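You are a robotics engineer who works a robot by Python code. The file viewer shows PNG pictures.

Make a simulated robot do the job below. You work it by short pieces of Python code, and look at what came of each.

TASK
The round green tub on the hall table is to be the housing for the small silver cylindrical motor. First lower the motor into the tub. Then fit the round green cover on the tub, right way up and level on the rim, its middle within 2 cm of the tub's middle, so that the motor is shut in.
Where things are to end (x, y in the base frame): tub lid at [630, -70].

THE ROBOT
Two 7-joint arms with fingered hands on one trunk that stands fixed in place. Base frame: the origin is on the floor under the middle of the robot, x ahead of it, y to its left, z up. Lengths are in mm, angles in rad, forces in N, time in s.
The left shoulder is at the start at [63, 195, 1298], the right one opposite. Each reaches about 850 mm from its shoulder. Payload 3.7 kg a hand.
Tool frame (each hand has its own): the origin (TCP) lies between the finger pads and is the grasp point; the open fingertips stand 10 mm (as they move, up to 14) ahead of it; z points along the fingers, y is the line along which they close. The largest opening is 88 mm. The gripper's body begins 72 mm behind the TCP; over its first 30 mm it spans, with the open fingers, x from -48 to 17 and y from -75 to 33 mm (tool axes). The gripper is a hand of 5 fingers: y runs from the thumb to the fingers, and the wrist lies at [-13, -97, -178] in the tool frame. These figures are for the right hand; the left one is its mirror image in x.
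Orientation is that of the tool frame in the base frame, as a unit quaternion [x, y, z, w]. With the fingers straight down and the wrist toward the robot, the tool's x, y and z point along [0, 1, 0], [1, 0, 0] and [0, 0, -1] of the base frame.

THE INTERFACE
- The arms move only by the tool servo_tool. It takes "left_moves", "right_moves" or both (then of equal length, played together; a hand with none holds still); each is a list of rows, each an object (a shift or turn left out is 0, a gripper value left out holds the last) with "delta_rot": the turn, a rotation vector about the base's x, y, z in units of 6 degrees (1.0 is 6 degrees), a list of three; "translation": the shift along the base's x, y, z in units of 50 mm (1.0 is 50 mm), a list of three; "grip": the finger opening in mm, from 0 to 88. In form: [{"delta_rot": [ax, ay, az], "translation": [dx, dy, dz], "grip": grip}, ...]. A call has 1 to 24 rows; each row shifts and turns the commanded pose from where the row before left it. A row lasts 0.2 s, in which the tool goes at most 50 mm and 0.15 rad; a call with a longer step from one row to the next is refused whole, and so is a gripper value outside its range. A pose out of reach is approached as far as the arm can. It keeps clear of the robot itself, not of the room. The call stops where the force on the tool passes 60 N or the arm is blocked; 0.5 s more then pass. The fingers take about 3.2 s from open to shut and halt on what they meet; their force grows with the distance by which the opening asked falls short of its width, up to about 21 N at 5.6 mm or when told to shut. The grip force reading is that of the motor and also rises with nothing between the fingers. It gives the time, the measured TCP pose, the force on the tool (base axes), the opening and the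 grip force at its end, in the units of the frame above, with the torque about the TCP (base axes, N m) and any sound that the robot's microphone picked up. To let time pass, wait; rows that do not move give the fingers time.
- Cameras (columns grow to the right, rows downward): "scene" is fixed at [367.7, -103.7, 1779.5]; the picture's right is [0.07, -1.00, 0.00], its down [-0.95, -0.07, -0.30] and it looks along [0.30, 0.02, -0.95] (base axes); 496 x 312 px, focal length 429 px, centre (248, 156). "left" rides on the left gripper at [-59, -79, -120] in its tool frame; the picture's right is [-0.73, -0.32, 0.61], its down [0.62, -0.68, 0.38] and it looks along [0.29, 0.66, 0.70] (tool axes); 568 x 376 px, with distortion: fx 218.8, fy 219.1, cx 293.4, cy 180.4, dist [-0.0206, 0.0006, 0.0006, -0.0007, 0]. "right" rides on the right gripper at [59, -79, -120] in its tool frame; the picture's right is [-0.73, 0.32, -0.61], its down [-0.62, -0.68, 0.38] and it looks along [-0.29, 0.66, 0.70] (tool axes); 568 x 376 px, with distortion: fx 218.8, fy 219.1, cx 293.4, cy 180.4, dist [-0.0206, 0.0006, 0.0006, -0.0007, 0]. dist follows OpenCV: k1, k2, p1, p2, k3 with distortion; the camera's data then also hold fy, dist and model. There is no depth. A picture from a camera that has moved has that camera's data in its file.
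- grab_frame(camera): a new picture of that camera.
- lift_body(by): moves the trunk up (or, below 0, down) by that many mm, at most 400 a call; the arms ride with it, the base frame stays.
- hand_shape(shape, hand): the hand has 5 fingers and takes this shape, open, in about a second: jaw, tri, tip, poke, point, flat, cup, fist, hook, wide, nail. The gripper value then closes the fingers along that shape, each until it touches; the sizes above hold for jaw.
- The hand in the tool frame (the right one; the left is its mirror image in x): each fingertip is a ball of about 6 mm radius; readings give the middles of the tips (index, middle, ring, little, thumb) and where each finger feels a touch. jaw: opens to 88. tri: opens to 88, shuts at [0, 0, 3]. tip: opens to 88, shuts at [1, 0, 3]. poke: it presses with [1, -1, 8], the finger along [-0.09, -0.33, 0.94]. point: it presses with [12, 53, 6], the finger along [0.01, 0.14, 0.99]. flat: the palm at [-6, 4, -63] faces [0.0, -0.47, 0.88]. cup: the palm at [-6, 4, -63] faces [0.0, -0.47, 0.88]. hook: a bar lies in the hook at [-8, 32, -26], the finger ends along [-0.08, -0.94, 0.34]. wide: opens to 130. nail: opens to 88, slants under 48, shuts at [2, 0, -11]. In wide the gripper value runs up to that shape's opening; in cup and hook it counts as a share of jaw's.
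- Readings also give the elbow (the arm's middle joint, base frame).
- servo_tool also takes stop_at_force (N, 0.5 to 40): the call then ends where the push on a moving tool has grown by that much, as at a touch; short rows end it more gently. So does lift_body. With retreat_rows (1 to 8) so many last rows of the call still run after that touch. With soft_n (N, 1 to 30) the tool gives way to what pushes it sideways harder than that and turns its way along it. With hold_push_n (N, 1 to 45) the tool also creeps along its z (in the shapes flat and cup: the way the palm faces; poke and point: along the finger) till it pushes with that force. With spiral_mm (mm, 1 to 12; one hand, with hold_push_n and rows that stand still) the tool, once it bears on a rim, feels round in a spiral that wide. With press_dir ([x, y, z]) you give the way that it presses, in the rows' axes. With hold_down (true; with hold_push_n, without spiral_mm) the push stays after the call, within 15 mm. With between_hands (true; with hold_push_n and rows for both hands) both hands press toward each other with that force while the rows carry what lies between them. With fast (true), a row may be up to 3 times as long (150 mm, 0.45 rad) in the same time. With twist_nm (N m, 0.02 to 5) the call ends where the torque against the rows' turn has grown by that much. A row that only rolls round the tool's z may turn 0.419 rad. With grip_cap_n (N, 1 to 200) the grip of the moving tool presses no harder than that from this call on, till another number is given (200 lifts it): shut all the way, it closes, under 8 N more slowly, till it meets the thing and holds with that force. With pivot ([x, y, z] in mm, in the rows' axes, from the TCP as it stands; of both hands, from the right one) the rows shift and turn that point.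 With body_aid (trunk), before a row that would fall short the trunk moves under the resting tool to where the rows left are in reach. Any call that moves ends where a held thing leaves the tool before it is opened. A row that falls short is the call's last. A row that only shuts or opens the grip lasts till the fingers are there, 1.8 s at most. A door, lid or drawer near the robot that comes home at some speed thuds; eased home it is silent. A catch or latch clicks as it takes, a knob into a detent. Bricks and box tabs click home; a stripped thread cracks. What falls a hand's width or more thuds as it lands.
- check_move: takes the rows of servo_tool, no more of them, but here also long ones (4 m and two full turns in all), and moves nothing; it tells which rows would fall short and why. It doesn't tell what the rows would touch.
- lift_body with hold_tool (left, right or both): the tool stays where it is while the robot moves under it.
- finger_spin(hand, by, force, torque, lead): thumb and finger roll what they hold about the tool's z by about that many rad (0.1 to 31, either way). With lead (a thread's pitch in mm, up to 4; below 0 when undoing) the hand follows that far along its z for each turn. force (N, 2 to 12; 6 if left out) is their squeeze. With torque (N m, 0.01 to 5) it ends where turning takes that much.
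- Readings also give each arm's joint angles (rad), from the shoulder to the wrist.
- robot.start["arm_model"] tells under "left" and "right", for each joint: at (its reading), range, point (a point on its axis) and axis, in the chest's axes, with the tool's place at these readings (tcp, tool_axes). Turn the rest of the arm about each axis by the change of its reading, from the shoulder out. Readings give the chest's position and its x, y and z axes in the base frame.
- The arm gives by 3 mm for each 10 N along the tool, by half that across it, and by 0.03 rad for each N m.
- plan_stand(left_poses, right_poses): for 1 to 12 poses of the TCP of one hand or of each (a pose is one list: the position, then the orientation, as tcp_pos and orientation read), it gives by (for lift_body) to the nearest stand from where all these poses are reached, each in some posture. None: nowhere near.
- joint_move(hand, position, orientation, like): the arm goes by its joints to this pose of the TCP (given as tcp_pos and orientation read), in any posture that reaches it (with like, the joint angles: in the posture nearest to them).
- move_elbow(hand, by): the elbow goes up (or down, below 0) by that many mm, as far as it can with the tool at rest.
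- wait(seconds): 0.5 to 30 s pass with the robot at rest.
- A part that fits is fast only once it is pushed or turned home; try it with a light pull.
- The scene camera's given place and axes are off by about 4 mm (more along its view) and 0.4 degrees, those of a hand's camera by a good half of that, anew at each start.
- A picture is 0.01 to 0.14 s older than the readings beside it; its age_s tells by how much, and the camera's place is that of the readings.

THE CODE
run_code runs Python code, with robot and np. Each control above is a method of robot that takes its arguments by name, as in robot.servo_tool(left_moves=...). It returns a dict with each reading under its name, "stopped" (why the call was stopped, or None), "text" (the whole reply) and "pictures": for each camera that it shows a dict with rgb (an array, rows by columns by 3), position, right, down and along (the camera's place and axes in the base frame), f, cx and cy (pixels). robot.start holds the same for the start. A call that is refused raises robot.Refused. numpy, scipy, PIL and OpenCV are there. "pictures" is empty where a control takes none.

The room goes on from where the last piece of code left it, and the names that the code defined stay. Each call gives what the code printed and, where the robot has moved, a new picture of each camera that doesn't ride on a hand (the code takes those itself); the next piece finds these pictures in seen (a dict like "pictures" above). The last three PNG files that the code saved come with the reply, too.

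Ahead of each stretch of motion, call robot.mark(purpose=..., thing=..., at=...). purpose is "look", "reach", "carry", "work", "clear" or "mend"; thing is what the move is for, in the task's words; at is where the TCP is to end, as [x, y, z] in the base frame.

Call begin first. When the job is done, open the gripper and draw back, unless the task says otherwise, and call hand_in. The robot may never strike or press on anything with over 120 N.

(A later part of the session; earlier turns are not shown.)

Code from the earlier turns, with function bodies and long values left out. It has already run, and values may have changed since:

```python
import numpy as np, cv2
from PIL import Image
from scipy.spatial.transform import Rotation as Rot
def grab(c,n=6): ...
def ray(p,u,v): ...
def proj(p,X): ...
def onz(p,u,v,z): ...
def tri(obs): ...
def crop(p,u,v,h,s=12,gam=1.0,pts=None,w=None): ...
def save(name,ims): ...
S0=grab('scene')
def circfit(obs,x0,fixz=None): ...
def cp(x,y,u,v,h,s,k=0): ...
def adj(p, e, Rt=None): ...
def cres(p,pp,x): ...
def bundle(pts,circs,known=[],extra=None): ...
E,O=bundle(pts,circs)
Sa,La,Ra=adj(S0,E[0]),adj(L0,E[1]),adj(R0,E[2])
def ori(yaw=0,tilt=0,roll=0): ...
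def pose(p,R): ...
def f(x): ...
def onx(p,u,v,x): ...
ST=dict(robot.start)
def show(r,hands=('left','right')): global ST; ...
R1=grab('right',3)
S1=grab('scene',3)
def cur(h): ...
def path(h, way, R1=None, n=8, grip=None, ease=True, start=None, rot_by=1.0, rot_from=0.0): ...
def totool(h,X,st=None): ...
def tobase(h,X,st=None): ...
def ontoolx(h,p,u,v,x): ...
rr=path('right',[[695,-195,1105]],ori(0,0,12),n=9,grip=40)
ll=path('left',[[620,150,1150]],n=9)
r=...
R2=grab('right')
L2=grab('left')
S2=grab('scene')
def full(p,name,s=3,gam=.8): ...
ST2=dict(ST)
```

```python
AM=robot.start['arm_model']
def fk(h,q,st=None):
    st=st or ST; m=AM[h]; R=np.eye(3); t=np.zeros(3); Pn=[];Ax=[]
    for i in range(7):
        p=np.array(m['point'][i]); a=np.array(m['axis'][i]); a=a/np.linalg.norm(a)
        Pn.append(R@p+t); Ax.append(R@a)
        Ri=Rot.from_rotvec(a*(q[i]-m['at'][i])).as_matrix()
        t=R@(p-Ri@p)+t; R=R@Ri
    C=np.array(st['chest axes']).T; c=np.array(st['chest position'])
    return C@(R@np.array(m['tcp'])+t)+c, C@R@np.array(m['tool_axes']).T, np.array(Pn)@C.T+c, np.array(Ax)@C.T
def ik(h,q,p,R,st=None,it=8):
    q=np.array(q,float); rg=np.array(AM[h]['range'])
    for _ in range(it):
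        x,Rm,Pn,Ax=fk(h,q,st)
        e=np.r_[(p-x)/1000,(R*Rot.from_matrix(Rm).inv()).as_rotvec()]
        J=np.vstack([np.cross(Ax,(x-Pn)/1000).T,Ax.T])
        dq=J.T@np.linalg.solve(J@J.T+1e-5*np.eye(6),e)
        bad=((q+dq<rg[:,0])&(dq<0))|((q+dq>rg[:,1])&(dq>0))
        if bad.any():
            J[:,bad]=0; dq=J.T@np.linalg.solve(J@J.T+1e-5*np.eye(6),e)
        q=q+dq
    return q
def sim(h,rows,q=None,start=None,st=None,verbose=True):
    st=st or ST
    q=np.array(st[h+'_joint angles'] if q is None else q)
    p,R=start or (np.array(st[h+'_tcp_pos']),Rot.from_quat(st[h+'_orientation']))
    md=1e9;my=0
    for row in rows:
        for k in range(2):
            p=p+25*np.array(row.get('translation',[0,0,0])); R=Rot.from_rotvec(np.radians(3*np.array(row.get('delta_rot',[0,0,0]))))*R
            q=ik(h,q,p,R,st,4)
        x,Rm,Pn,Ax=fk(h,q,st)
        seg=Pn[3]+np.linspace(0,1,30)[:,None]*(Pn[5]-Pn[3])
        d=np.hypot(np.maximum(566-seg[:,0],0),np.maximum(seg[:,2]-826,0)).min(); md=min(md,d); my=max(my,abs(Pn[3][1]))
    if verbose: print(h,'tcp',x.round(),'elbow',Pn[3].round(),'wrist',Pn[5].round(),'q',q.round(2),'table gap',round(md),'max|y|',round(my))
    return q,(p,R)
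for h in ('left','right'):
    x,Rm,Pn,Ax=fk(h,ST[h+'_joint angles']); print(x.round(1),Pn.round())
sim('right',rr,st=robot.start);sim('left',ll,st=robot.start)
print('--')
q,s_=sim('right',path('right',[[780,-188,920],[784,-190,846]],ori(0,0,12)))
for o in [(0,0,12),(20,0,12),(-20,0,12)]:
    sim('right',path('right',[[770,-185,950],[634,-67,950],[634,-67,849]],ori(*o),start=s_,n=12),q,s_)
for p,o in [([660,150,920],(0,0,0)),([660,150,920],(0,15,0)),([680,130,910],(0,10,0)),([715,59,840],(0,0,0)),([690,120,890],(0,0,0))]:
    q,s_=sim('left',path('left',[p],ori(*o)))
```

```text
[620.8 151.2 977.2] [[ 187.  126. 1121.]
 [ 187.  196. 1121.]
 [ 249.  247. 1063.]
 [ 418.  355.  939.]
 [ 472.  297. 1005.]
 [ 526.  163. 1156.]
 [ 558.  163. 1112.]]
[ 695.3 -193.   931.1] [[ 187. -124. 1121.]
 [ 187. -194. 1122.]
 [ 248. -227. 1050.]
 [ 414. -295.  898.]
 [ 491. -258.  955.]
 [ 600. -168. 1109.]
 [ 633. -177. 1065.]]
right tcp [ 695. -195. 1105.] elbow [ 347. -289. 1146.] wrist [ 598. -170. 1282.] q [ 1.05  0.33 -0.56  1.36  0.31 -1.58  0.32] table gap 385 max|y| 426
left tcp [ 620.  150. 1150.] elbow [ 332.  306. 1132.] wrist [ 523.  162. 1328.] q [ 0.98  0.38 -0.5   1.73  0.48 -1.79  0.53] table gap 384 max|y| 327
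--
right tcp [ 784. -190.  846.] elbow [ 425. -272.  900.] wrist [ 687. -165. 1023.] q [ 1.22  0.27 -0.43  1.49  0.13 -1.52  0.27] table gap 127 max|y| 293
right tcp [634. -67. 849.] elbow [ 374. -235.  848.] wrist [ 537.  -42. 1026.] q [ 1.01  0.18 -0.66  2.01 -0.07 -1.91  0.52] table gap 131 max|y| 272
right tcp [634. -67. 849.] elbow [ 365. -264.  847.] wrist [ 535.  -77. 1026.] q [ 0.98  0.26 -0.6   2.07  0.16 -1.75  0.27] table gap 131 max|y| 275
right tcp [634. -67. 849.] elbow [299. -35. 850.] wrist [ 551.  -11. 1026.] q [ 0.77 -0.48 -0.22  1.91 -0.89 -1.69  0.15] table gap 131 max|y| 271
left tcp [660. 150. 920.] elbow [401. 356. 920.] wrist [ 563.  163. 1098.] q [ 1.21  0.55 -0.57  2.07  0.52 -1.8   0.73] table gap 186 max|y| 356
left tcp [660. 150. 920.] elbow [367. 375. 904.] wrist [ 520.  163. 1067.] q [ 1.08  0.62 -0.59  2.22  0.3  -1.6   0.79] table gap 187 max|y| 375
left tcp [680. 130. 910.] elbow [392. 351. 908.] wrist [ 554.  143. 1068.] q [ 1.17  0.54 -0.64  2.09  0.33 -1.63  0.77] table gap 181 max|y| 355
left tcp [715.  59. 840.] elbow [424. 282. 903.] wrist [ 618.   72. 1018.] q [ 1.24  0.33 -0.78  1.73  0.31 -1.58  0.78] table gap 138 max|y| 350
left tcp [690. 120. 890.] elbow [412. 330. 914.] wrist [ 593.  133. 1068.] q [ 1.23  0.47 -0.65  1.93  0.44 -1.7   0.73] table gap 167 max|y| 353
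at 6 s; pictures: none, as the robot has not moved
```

```python
robot.mark(purpose='mend',thing='left forearm off the wall, toward the round green cover',at=[685,115,900])
ll=path('left',[[645,120,950],[685,115,900]],ori(),n=7)
r=robot.servo_tool(left_moves=ll); show(r)
L3=grab('left');S3=grab('scene'); ST3=dict(ST)
full(L3,'a.png')
u,v=proj(L3,O['cover'][:3])[0]
save('b.png',[crop(L3,u,v,60,9,.55)])
save('c.png',[crop(R2,258,172,20,16,.7),crop(R2,243,78,20,16,.7)])
print(u,v)
```

```text
time: 7.8
left_tcp_pos: [629.5, 135.3, 965.6]
left_orientation: [0.708, 0.706, -0.006, -0.004]
left_wrist_force: [-0.4, -0.4, -0.3]
left_wrist_torque: [0.01, -0.02, -0.02]
left_finger_gap: 87.8
left_gripper_force: 0.0
left_shape: jaw
left_fingertips: [[-5.5, 48.7, 2.6], [9.4, 49.9, 3.2], [23.2, 49.5, 0.1], [36.1, 47.3, -16.3], [-0.4, -49.5, 0.5]]
left_joint angles: [1.285, 0.513, -0.553, 2.166, 0.585, -1.974, 0.794]
left_elbow: [418.0, 345.9, 935.7]
right_tcp_pos: [694.5, -193.0, 931.1]
right_orientation: [0.704, 0.702, -0.077, 0.068]
right_wrist_force: [0.0, -0.9, 0.2]
right_wrist_torque: [0.01, 0.0, -0.02]
right_finger_gap: 39.6
right_gripper_force: 0.0
right_shape: tip
right_fingertips: [[0.1, 26.2, 3.2], [-7.2, -3.3, -39.0], [-21.5, -6.0, -46.4], [-30.8, -6.9, -52.3], [-0.4, -25.6, 2.1]]
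right_joint angles: [1.178, 0.337, -0.365, 1.925, 0.192, -1.913, 0.293]
right_elbow: [414.3, -294.6, 897.9]
left joints allow a turn about the tool's z of: [4.014, -1.92]
the left forearm leant on something, up to 45 N
trunk travel left (down, up): [-147.0, 268.0]
chest position: [166.9, 0.5, 1132.1]
chest axes: [[0.8892, -0.0001, -0.4574], [0.0, 1.0, -0.0003], [0.4574, 0.0003, 0.8892]]
hardest press of base, trunk or arm so far: 40 N
stops so far: 2
stopped in row 3 (left hand): the arm was blocked (forearm on something outside); the commanded pose is now the measured one
349.1309831360484 127.76566552964513
at 8 s; hardest press of base, trunk or arm so far: 40 N; pictures: scene, a.png, b.png, c.png
```

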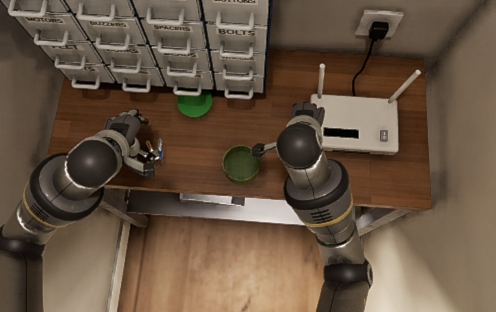

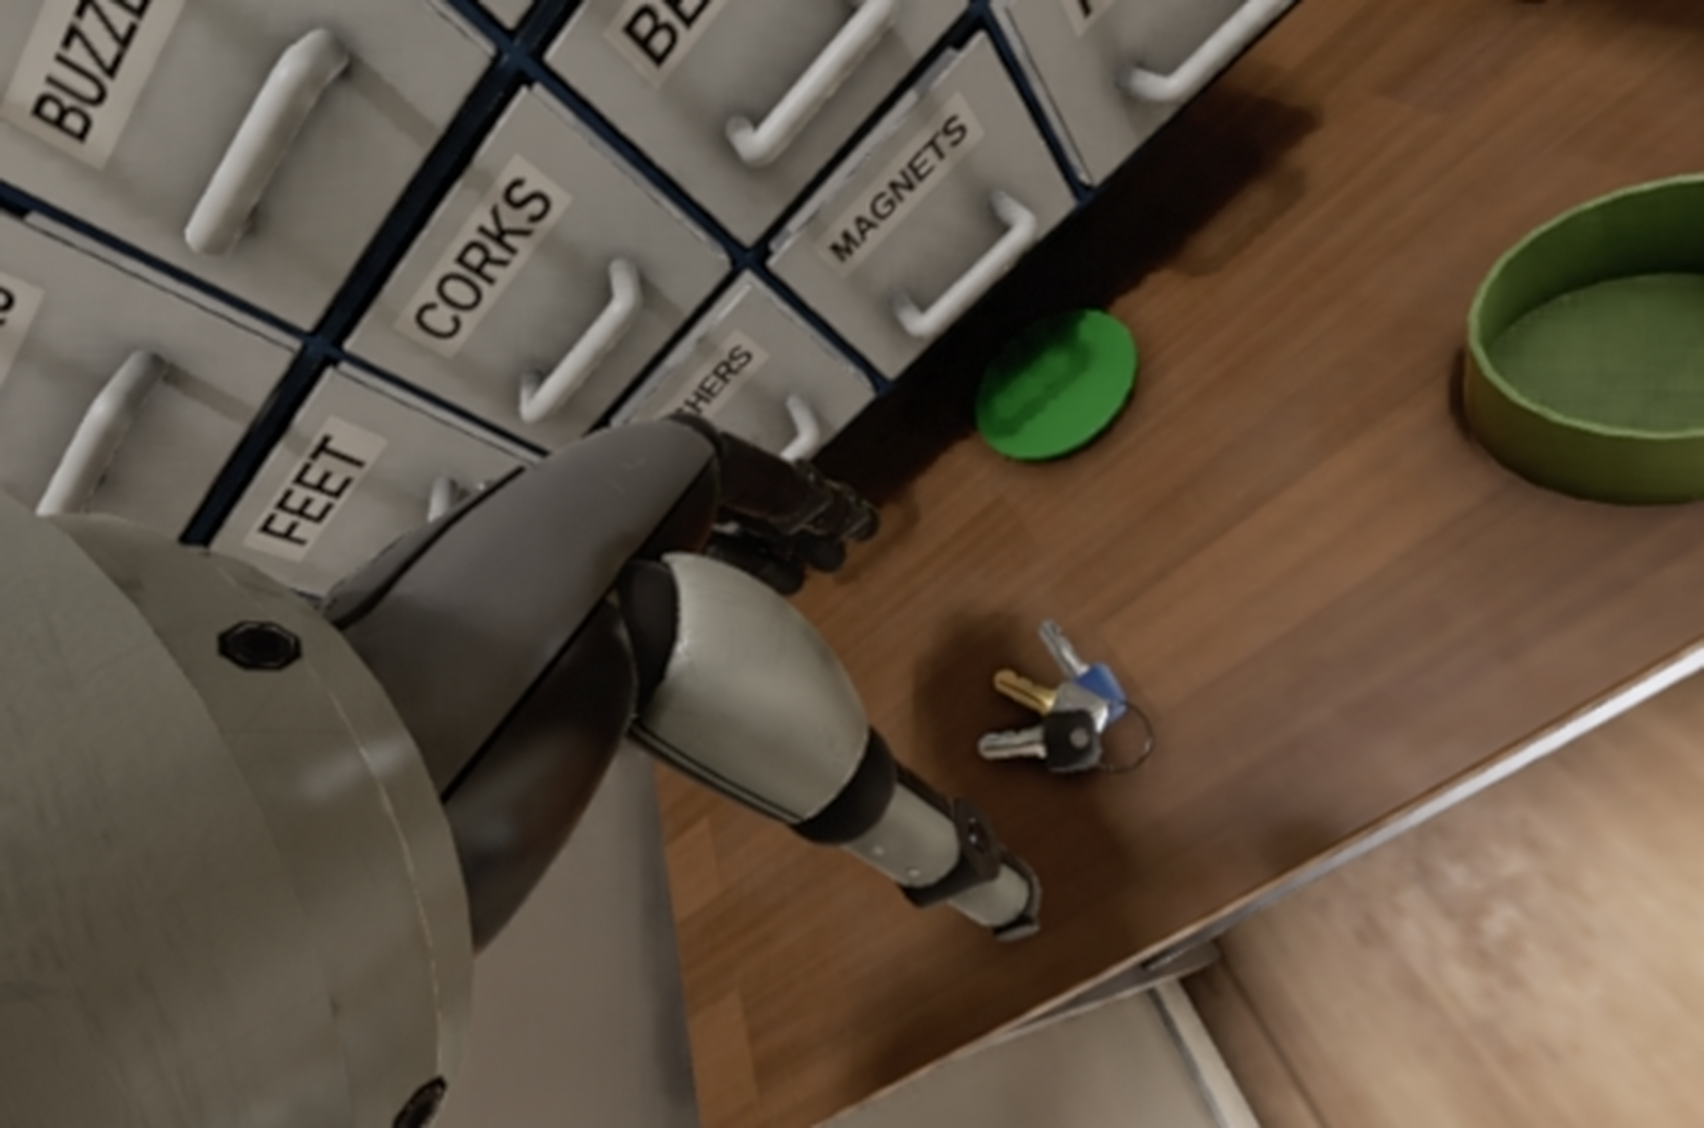

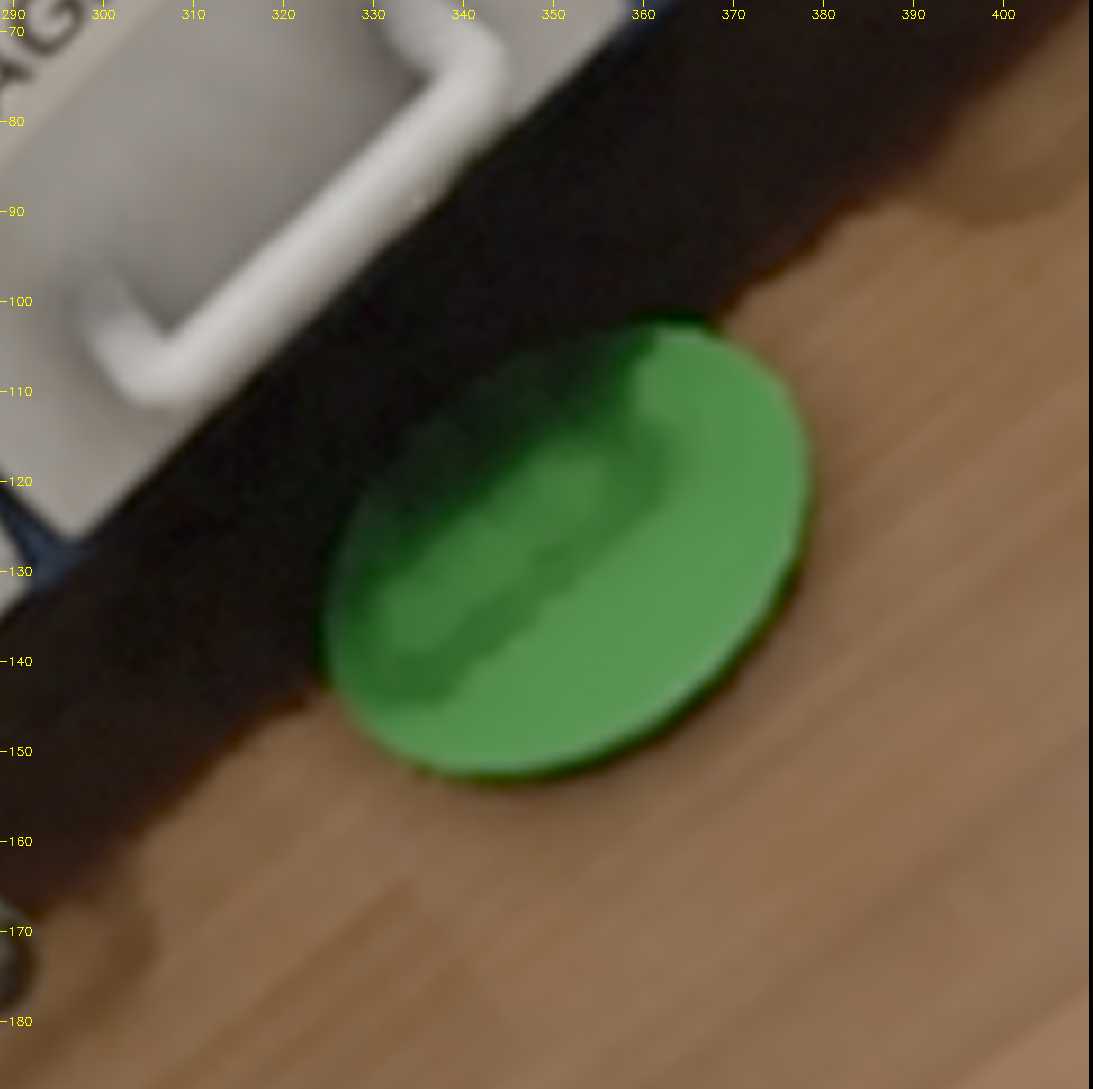

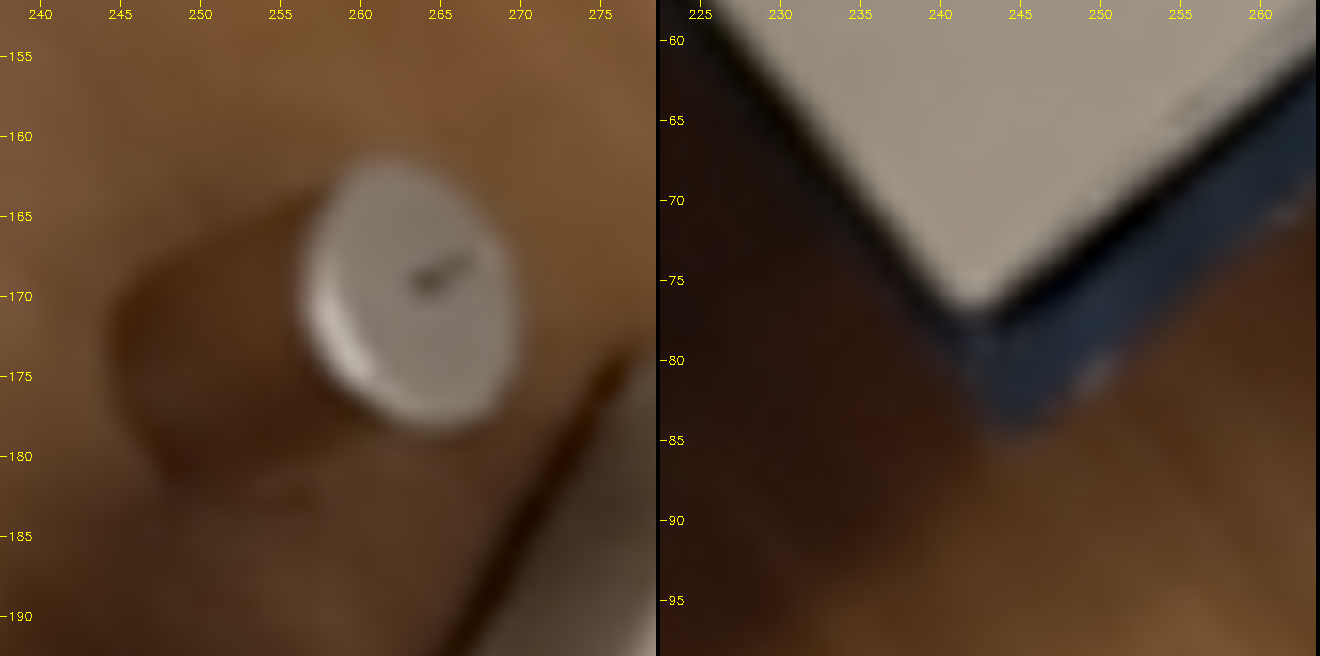

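```python
x,Rm,Pn,Ax=fk('left',ST['left_joint angles'])
print(Pn.round(),Ax.round(2)); print(proj(Sa,Pn).round())
save('a.png',[crop(S0,60,230,80,4,.6,w=62),crop(S2,60,230,80,4,.6,w=62),crop(S3,60,230,80,4,.6,w=62,pts=proj(Sa,Pn))])
full(S3,'b.png',3,.7)
save('c.png',[crop(S0,440,260,55,5,.6,w=55),crop(S3,345,240,70,5,.6,w=55)])
```

```text
[[ 185.  125. 1123.]
 [ 185.  195. 1123.]
 [ 248.  244. 1063.]
 [ 418.  345.  936.]
 [ 475.  285.  997.]
 [ 535.  149. 1144.]
 [ 567.  148. 1099.]] [[ 0.   -1.    0.  ]
 [ 0.69  0.    0.72]
 [-0.63 -0.49  0.6 ]
 [-0.06 -0.74 -0.67]
 [-0.29  0.65 -0.7 ]
 [-0.58 -0.7  -0.42]
 [-0.59  0.01  0.81]]
[[ 68. 416.]
 [ 17. 412.]
 [ 15. 352.]
 [ 19. 243.]
 [ 41. 211.]
 [ 94. 163.]
 [107. 152.]]
at 8 s; hardest press of base, trunk or arm so far: 40 N; pictures: a.png, b.png, c.png
```

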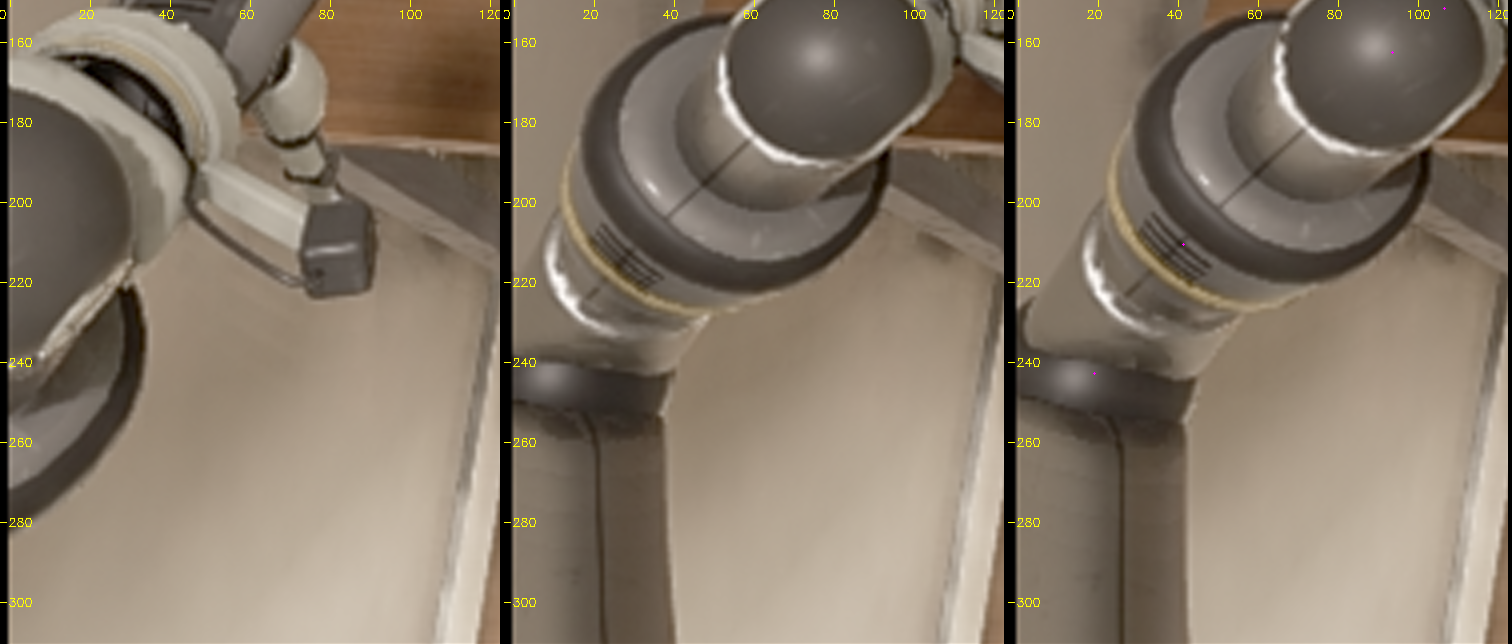

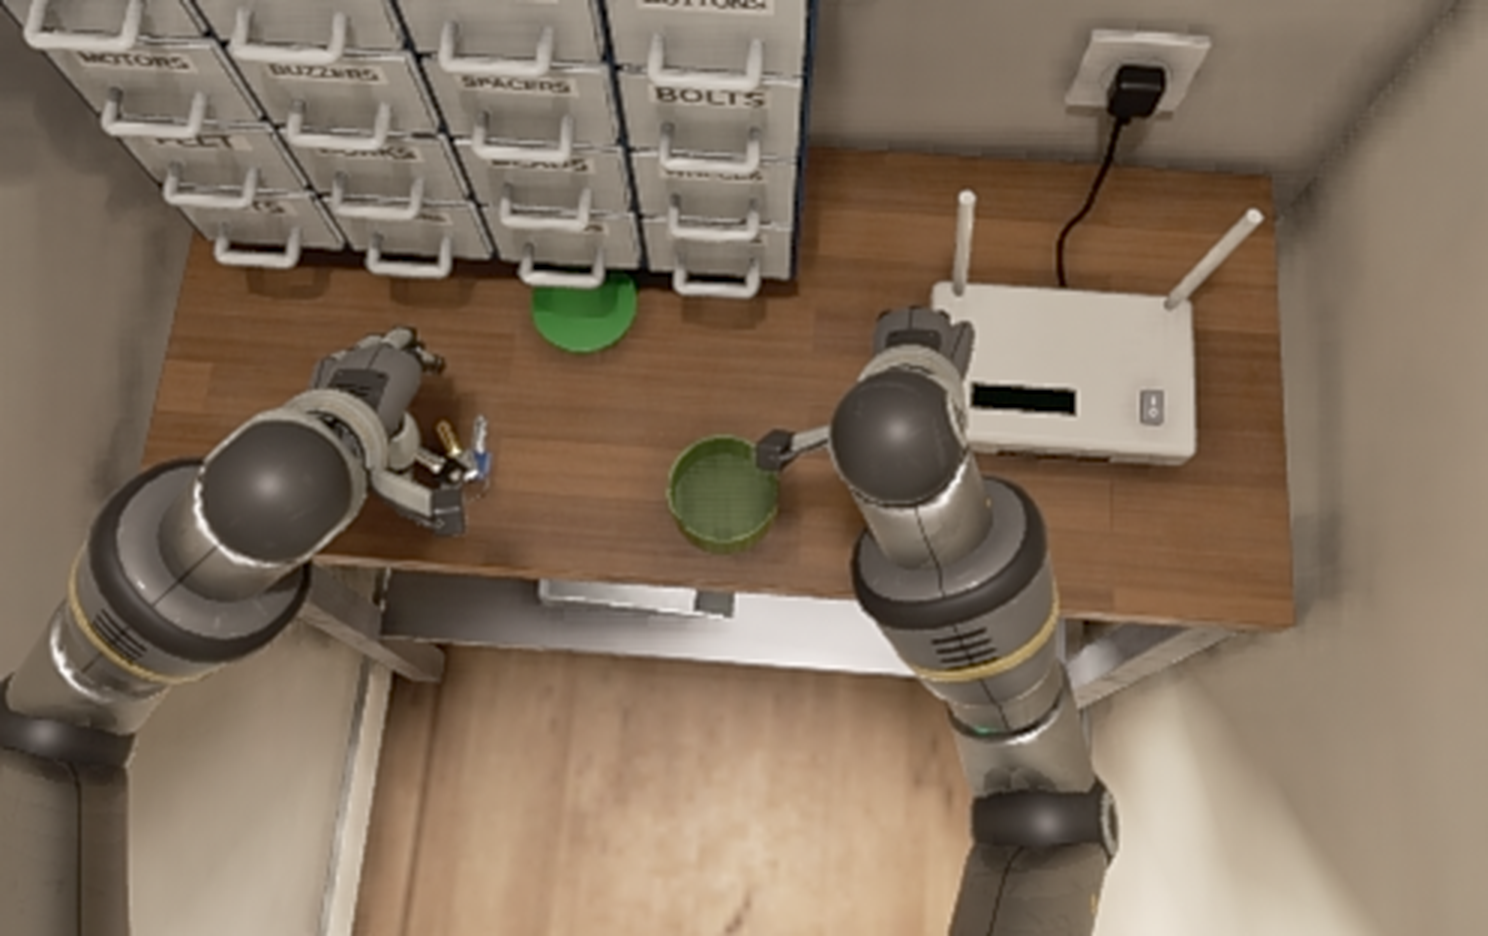

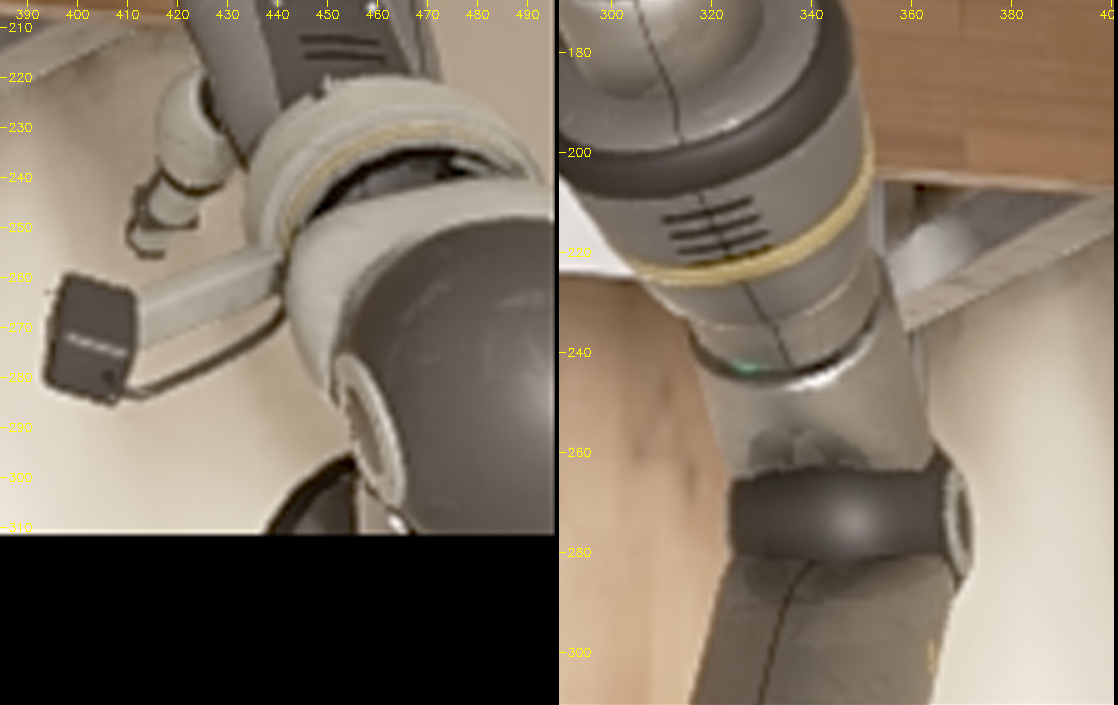

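```python
q=np.array(ST['left_joint angles']); p,R=cur('left')
print('pred from ST2:'); sim('left',path('left',[p],R,start=(np.array(ST2['left_tcp_pos']),Rot.from_quat(ST2['left_orientation']))),st=ST2)
def swivel(h,q,ds,st=None):
    x,Rm,Pn,Ax=fk(h,q,st)
    J=np.vstack([np.cross(Ax,(x-Pn)/1000).T,Ax.T]); n=np.linalg.svd(J)[2][-1]
    if fk(h,q+1e-3*n,st)[2][3][2]<Pn[3][2]: n=-n
    return q+ds*n
qq=q.copy()
for i in range(60):
    qq=swivel('left',qq,-0.02)
    if i%6==5: print(fk('left',qq)[2][3].round(),qq.round(3))
x,Rm,Pn,Ax=fk('left',q); R=Rot.from_matrix(Rm); W=Pn[5]
for k in range(3):
    d=np.eye(3)[k]*(10 if k==0 else -10); q2=ik('left',q,x+d,R); print('shift',d,(fk('left',q2)[2][3]-Pn[3]).round(1),(q2-q)[5].round(3))
for k in range(3):
    dR=Rot.from_rotvec(-np.eye(3)[k]*np.radians(2)); q2=ik('left',q,W+dR.apply(x-W),dR*R); print('rot about wrist -2deg',k,(fk('left',q2)[2][3]-Pn[3]).round(1),(q2-q)[5].round(3))
```

```text
pred from ST2:
left tcp [630. 135. 966.] elbow [421. 344. 935.] wrist [ 535.  149. 1145.] q [ 1.29  0.51 -0.55  2.17  0.59 -1.99  0.79] table gap 181 max|y| 354
[417. 331. 924.] [ 1.25   0.461 -0.499  2.166  0.532 -2.008  0.734]
[415. 315. 913.] [ 1.22   0.407 -0.449  2.166  0.475 -2.04   0.672]
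[414. 299. 903.] [ 1.193  0.353 -0.402  2.166  0.416 -2.068  0.607]
[412. 283. 894.] [ 1.169  0.298 -0.358  2.166  0.355 -2.092  0.539]
[410. 266. 887.] [ 1.149  0.243 -0.316  2.166  0.292 -2.112  0.47 ]
[408. 249. 880.] [ 1.131  0.187 -0.277  2.166  0.227 -2.129  0.4  ]
[406. 232. 875.] [ 1.116  0.131 -0.239  2.166  0.161 -2.141  0.328]
[404. 215. 871.] [ 1.103  0.076 -0.202  2.166  0.094 -2.149  0.256]
[402. 197. 869.] [ 1.093  0.019 -0.166  2.166  0.026 -2.153  0.183]
[399. 179. 867.] [ 1.084 -0.037 -0.131  2.166 -0.041 -2.153  0.11 ]
shift [10.  0.  0.] [ 3.  -1.9  2.3] 0.02
shift [ -0. -10.  -0.] [ 4.5 -7.5 -0.1] -0.01
shift [ -0.  -0. -10.] [-5.4  2.  -4.9] 0.024
rot about wrist -2deg 0 [-0.3 -3.5 -3.1] 0.012
rot about wrist -2deg 1 [0.1 1.1 1. ] 0.027
rot about wrist -2deg 2 [-0.  -0.1 -0. ] 0.014
at 8 s; hardest press of base, trunk or arm so far: 40 N; pictures: none, as the robot has not moved
```

```python
def row(t=(0,0,0),r=(0,0,0),g=None):
    d={'translation':[float(a)/50 for a in t],'delta_rot':[float(a)/6 for a in r]}
    if g is not None: d['grip']=float(g)
    return d
ll=[row((18,-26,0),(0,0,-3)),row((16,-20,-6),(0,0,-3)),row((10,-7,-14),(0,0,-2)),row((4,-1,-10))]
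for i in range(1,5): sim('left',ll[:i])
print(robot.check_move(left_moves=ll)['text'])
robot.mark(purpose='mend',thing='left forearm off the wall, toward the round green cover',at=[678,81,936])
r=robot.servo_tool(left_moves=ll); show(r)
L4=grab('left');R4=grab('right'); ST4=dict(ST)
full(L4,'a.png')
u,v=proj(L4,O['cover'][:3])[0];print(u,v)
save('b.png',[crop(L4,u,v,50,10,.55)])
save('c.png',[crop(R4,258,172,20,16,.7),crop(R4,50,190,100,3,.7,w=50)])
```

```text
left tcp [647. 109. 966.] elbow [433. 326. 941.] wrist [ 554.  128. 1145.] q [ 1.33  0.45 -0.6   2.08  0.57 -1.94  0.76] table gap 176 max|y| 326
left tcp [663.  89. 960.] elbow [441. 312. 943.] wrist [ 571.  112. 1139.] q [ 1.36  0.41 -0.64  2.01  0.56 -1.88  0.72] table gap 171 max|y| 326
left tcp [673.  82. 946.] elbow [439. 310. 939.] wrist [ 582.  109. 1125.] q [ 1.34  0.4  -0.66  1.96  0.55 -1.81  0.68] table gap 170 max|y| 326
left tcp [677.  81. 936.] elbow [437. 309. 935.] wrist [ 586.  108. 1115.] q [ 1.33  0.4  -0.67  1.94  0.54 -1.79  0.68] table gap 169 max|y| 326
every row is in reach
left fingertips at the last pose, as now bent (base frame): [[725.0, 69.0, 932.0], [728.0, 83.0, 931.0], [730.0, 97.0, 934.0], [730.0, 110.0, 950.0], [628.0, 88.0, 934.0]]
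time: 8.9
left_tcp_pos: [677.9, 80.1, 933.3]
left_orientation: [0.755, 0.656, -0.008, -0.004]
left_wrist_force: [-0.5, -0.4, 0.3]
left_wrist_torque: [0.01, -0.01, 0.01]
left_finger_gap: 87.6
left_gripper_force: 0.1
left_shape: jaw
left_fingertips: [[-5.5, 48.7, 2.6], [9.4, 49.9, 3.2], [23.2, 49.5, 0.1], [36.1, 47.3, -16.3], [-0.4, -49.5, 0.5]]
left_joint angles: [1.391, 0.473, -0.761, 1.944, 0.613, -1.731, 0.761]
left_elbow: [439.3, 326.8, 953.2]
right_tcp_pos: [694.5, -193.4, 931.2]
right_orientation: [0.704, 0.702, -0.077, 0.068]
right_wrist_force: [-0.4, 0.0, -0.4]
right_wrist_torque: [0.01, 0.0, 0.0]
right_finger_gap: 39.6
right_gripper_force: 0.0
right_shape: tip
right_fingertips: [[0.1, 26.2, 3.2], [-7.2, -3.3, -39.0], [-21.5, -6.0, -46.4], [-30.8, -6.9, -52.3], [-0.4, -25.6, 2.1]]
right_joint angles: [1.178, 0.337, -0.365, 1.927, 0.192, -1.913, 0.293]
right_elbow: [414.3, -294.6, 897.9]
left joints allow a turn about the tool's z of: [3.665, -2.269]
trunk travel left (down, up): [-147.0, 268.0]
chest position: [167.2, 0.2, 1131.8]
chest axes: [[0.8887, 0.0, -0.4584], [0.0, 1.0, 0.0], [0.4584, 0.0, 0.8887]]
hardest press of base, trunk or arm so far: 40 N
stops so far: 2
315.98563894347484 168.61537932774436
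at 9 s; hardest press of base, trunk or arm so far: 40 N; pictures: scene, a.png, b.png, c.png
```

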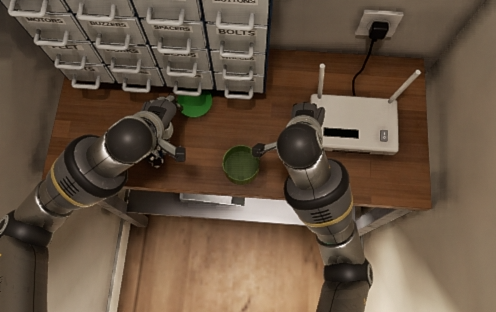

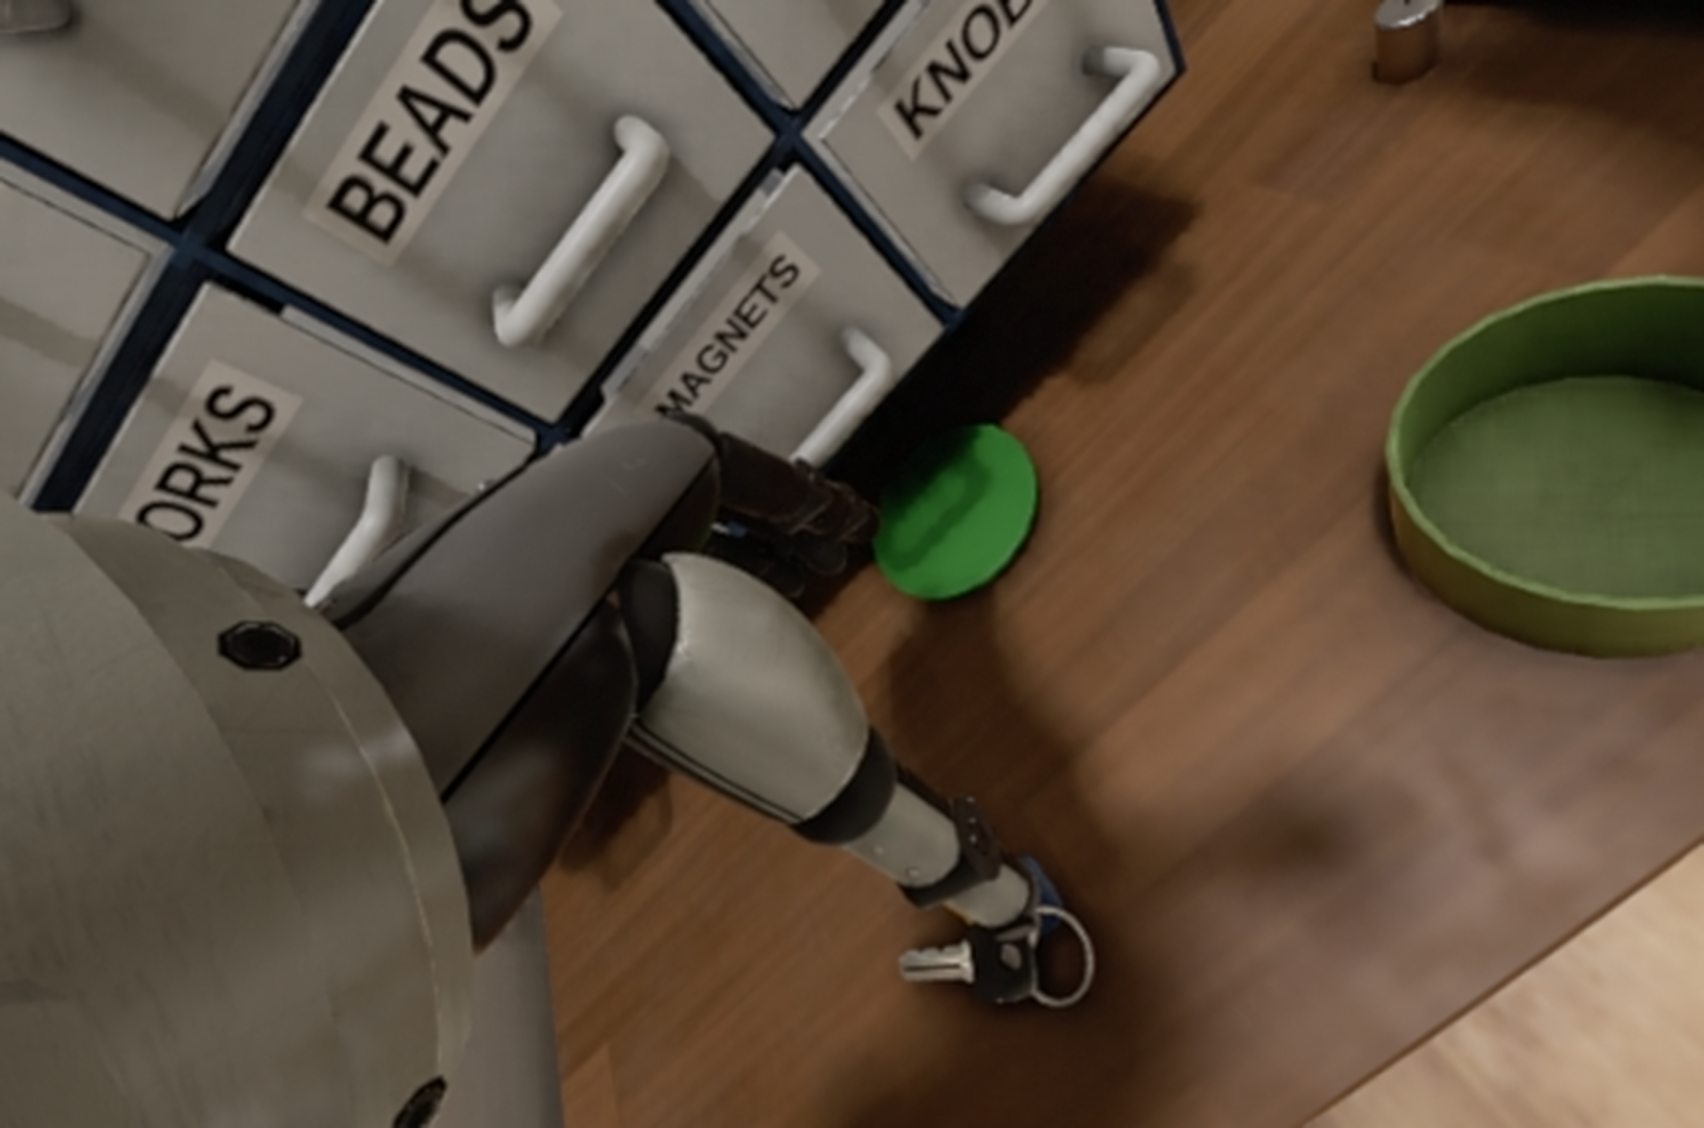

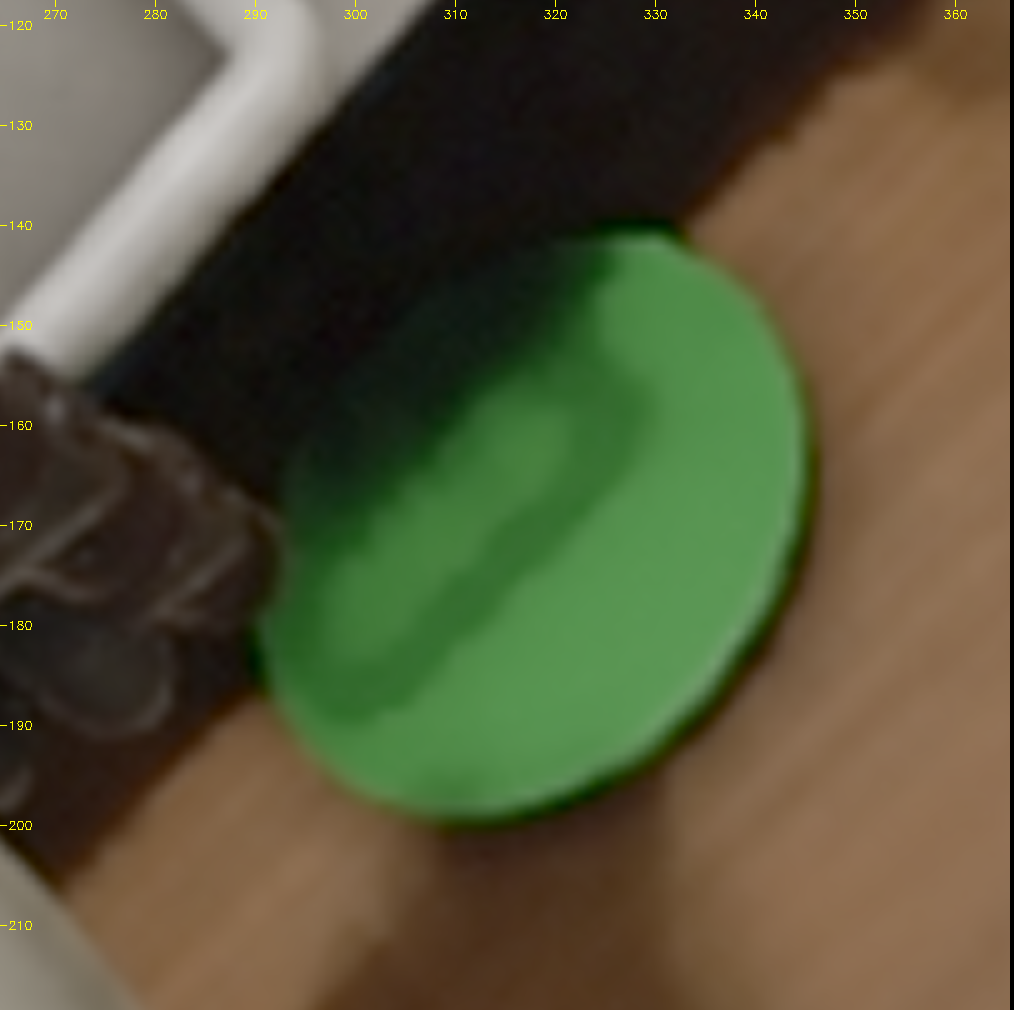

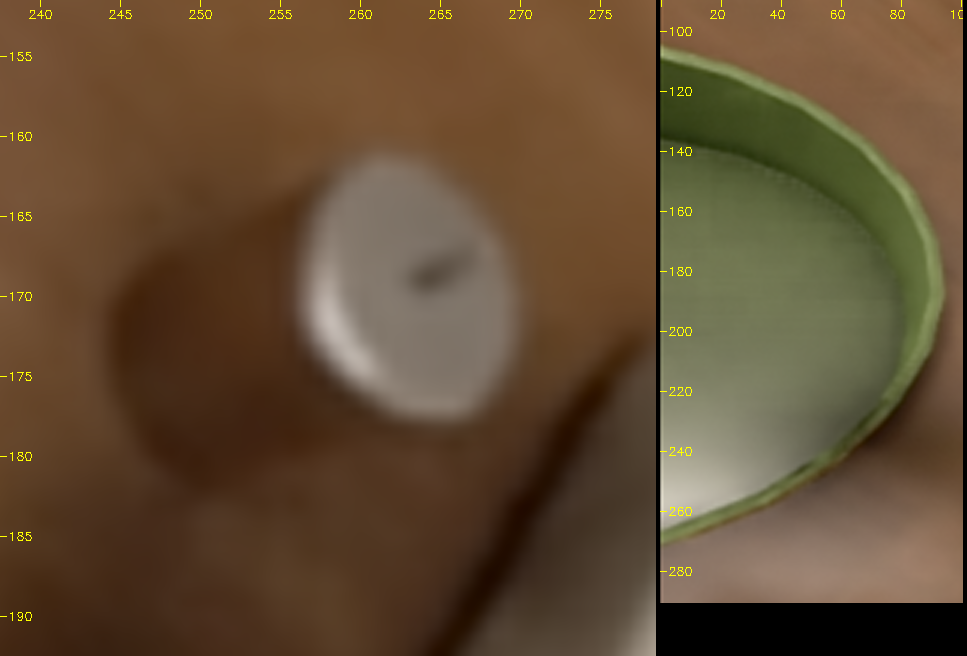

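```python
for p in (L2,L3,L4): p['cam']=1
for p in (R2,R4): p['cam']=2
from scipy.ndimage import map_coordinates, gaussian_filter1d
def edgepts(p,E_,c,angs,feat,win=3.0,mode='edge'):
    pa=adj(p,E_[p['cam']]); out=[]
    F=feat(p['rgb'])
    for t in np.radians(angs):
        tt=t+np.array([-.01,0,.01]); C=proj(pa,np.c_[c[0]+c[3]*np.cos(tt),c[1]+c[3]*np.sin(tt),0*tt+c[2]])
        a=C[2]-C[0]; n=np.array([a[1],-a[0]])/np.linalg.norm(a)
        if n@(C[1]-proj(pa,c[:3])[0])<0: n=-n
        s=np.arange(-win,win+.01,.1); Q=C[1]+s[:,None]*n
        if Q.min()<1 or Q[:,0].max()>F.shape[1]-2 or Q[:,1].max()>F.shape[0]-2: continue
        v=map_coordinates(F,[Q[:,1],Q[:,0]],order=3)
        g=-gaussian_filter1d(v,3,order=1) if mode=='edge' else gaussian_filter1d(v,6)
        i=g.argmax()
        if 2<i<len(s)-3: out.append(tuple(Q[i]))
    return out
G=lambda a:a[...,1]; GR=lambda a:a[...,1]-a[...,0]
rimL4=edgepts(L4,E,O['tub'],np.arange(0,360,20),G,4,'ridge'); rimL3=edgepts(L3,E,O['tub'],np.arange(0,360,20),G,4,'ridge'); rimR4=edgepts(R4,E,O['tub'],np.arange(-120,30,15),G,5,'ridge')
covL4=edgepts(L4,E,O['cover'],np.arange(110,300,15),GR); covL3=edgepts(L3,E,O['cover'],np.arange(110,300,15),GR)
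covL4+= [cp(x,y,315,168,50,10) for x,y in [(330,395),(430,292)]]
covL3+= [cp(x,y,349,127,60,9) for x,y in [(365,500),(500,372)]]
save('a.png',[crop(L4,510,150,70,5,.7,w=58,pts=rimL4),crop(L3,520,110,70,5,.7,w=48,pts=rimL3),crop(R4,50,190,88,4,.7,w=50,pts=rimR4)])
save('b.png',[crop(L4,315,168,36,9,.5,pts=covL4),crop(L3,349,127,36,9,.5,pts=covL3)])
save('c.png',[crop(L4,469,15,18,16,.7,pts=proj(adj(L4,E[1]),[O['motor']])),crop(L4,385,25,18,16,.7),crop(L4,292,122,18,16,.7)])
```

```text
at 9 s; hardest press of base, trunk or arm so far: 40 N; pictures: a.png, b.png, c.png
```

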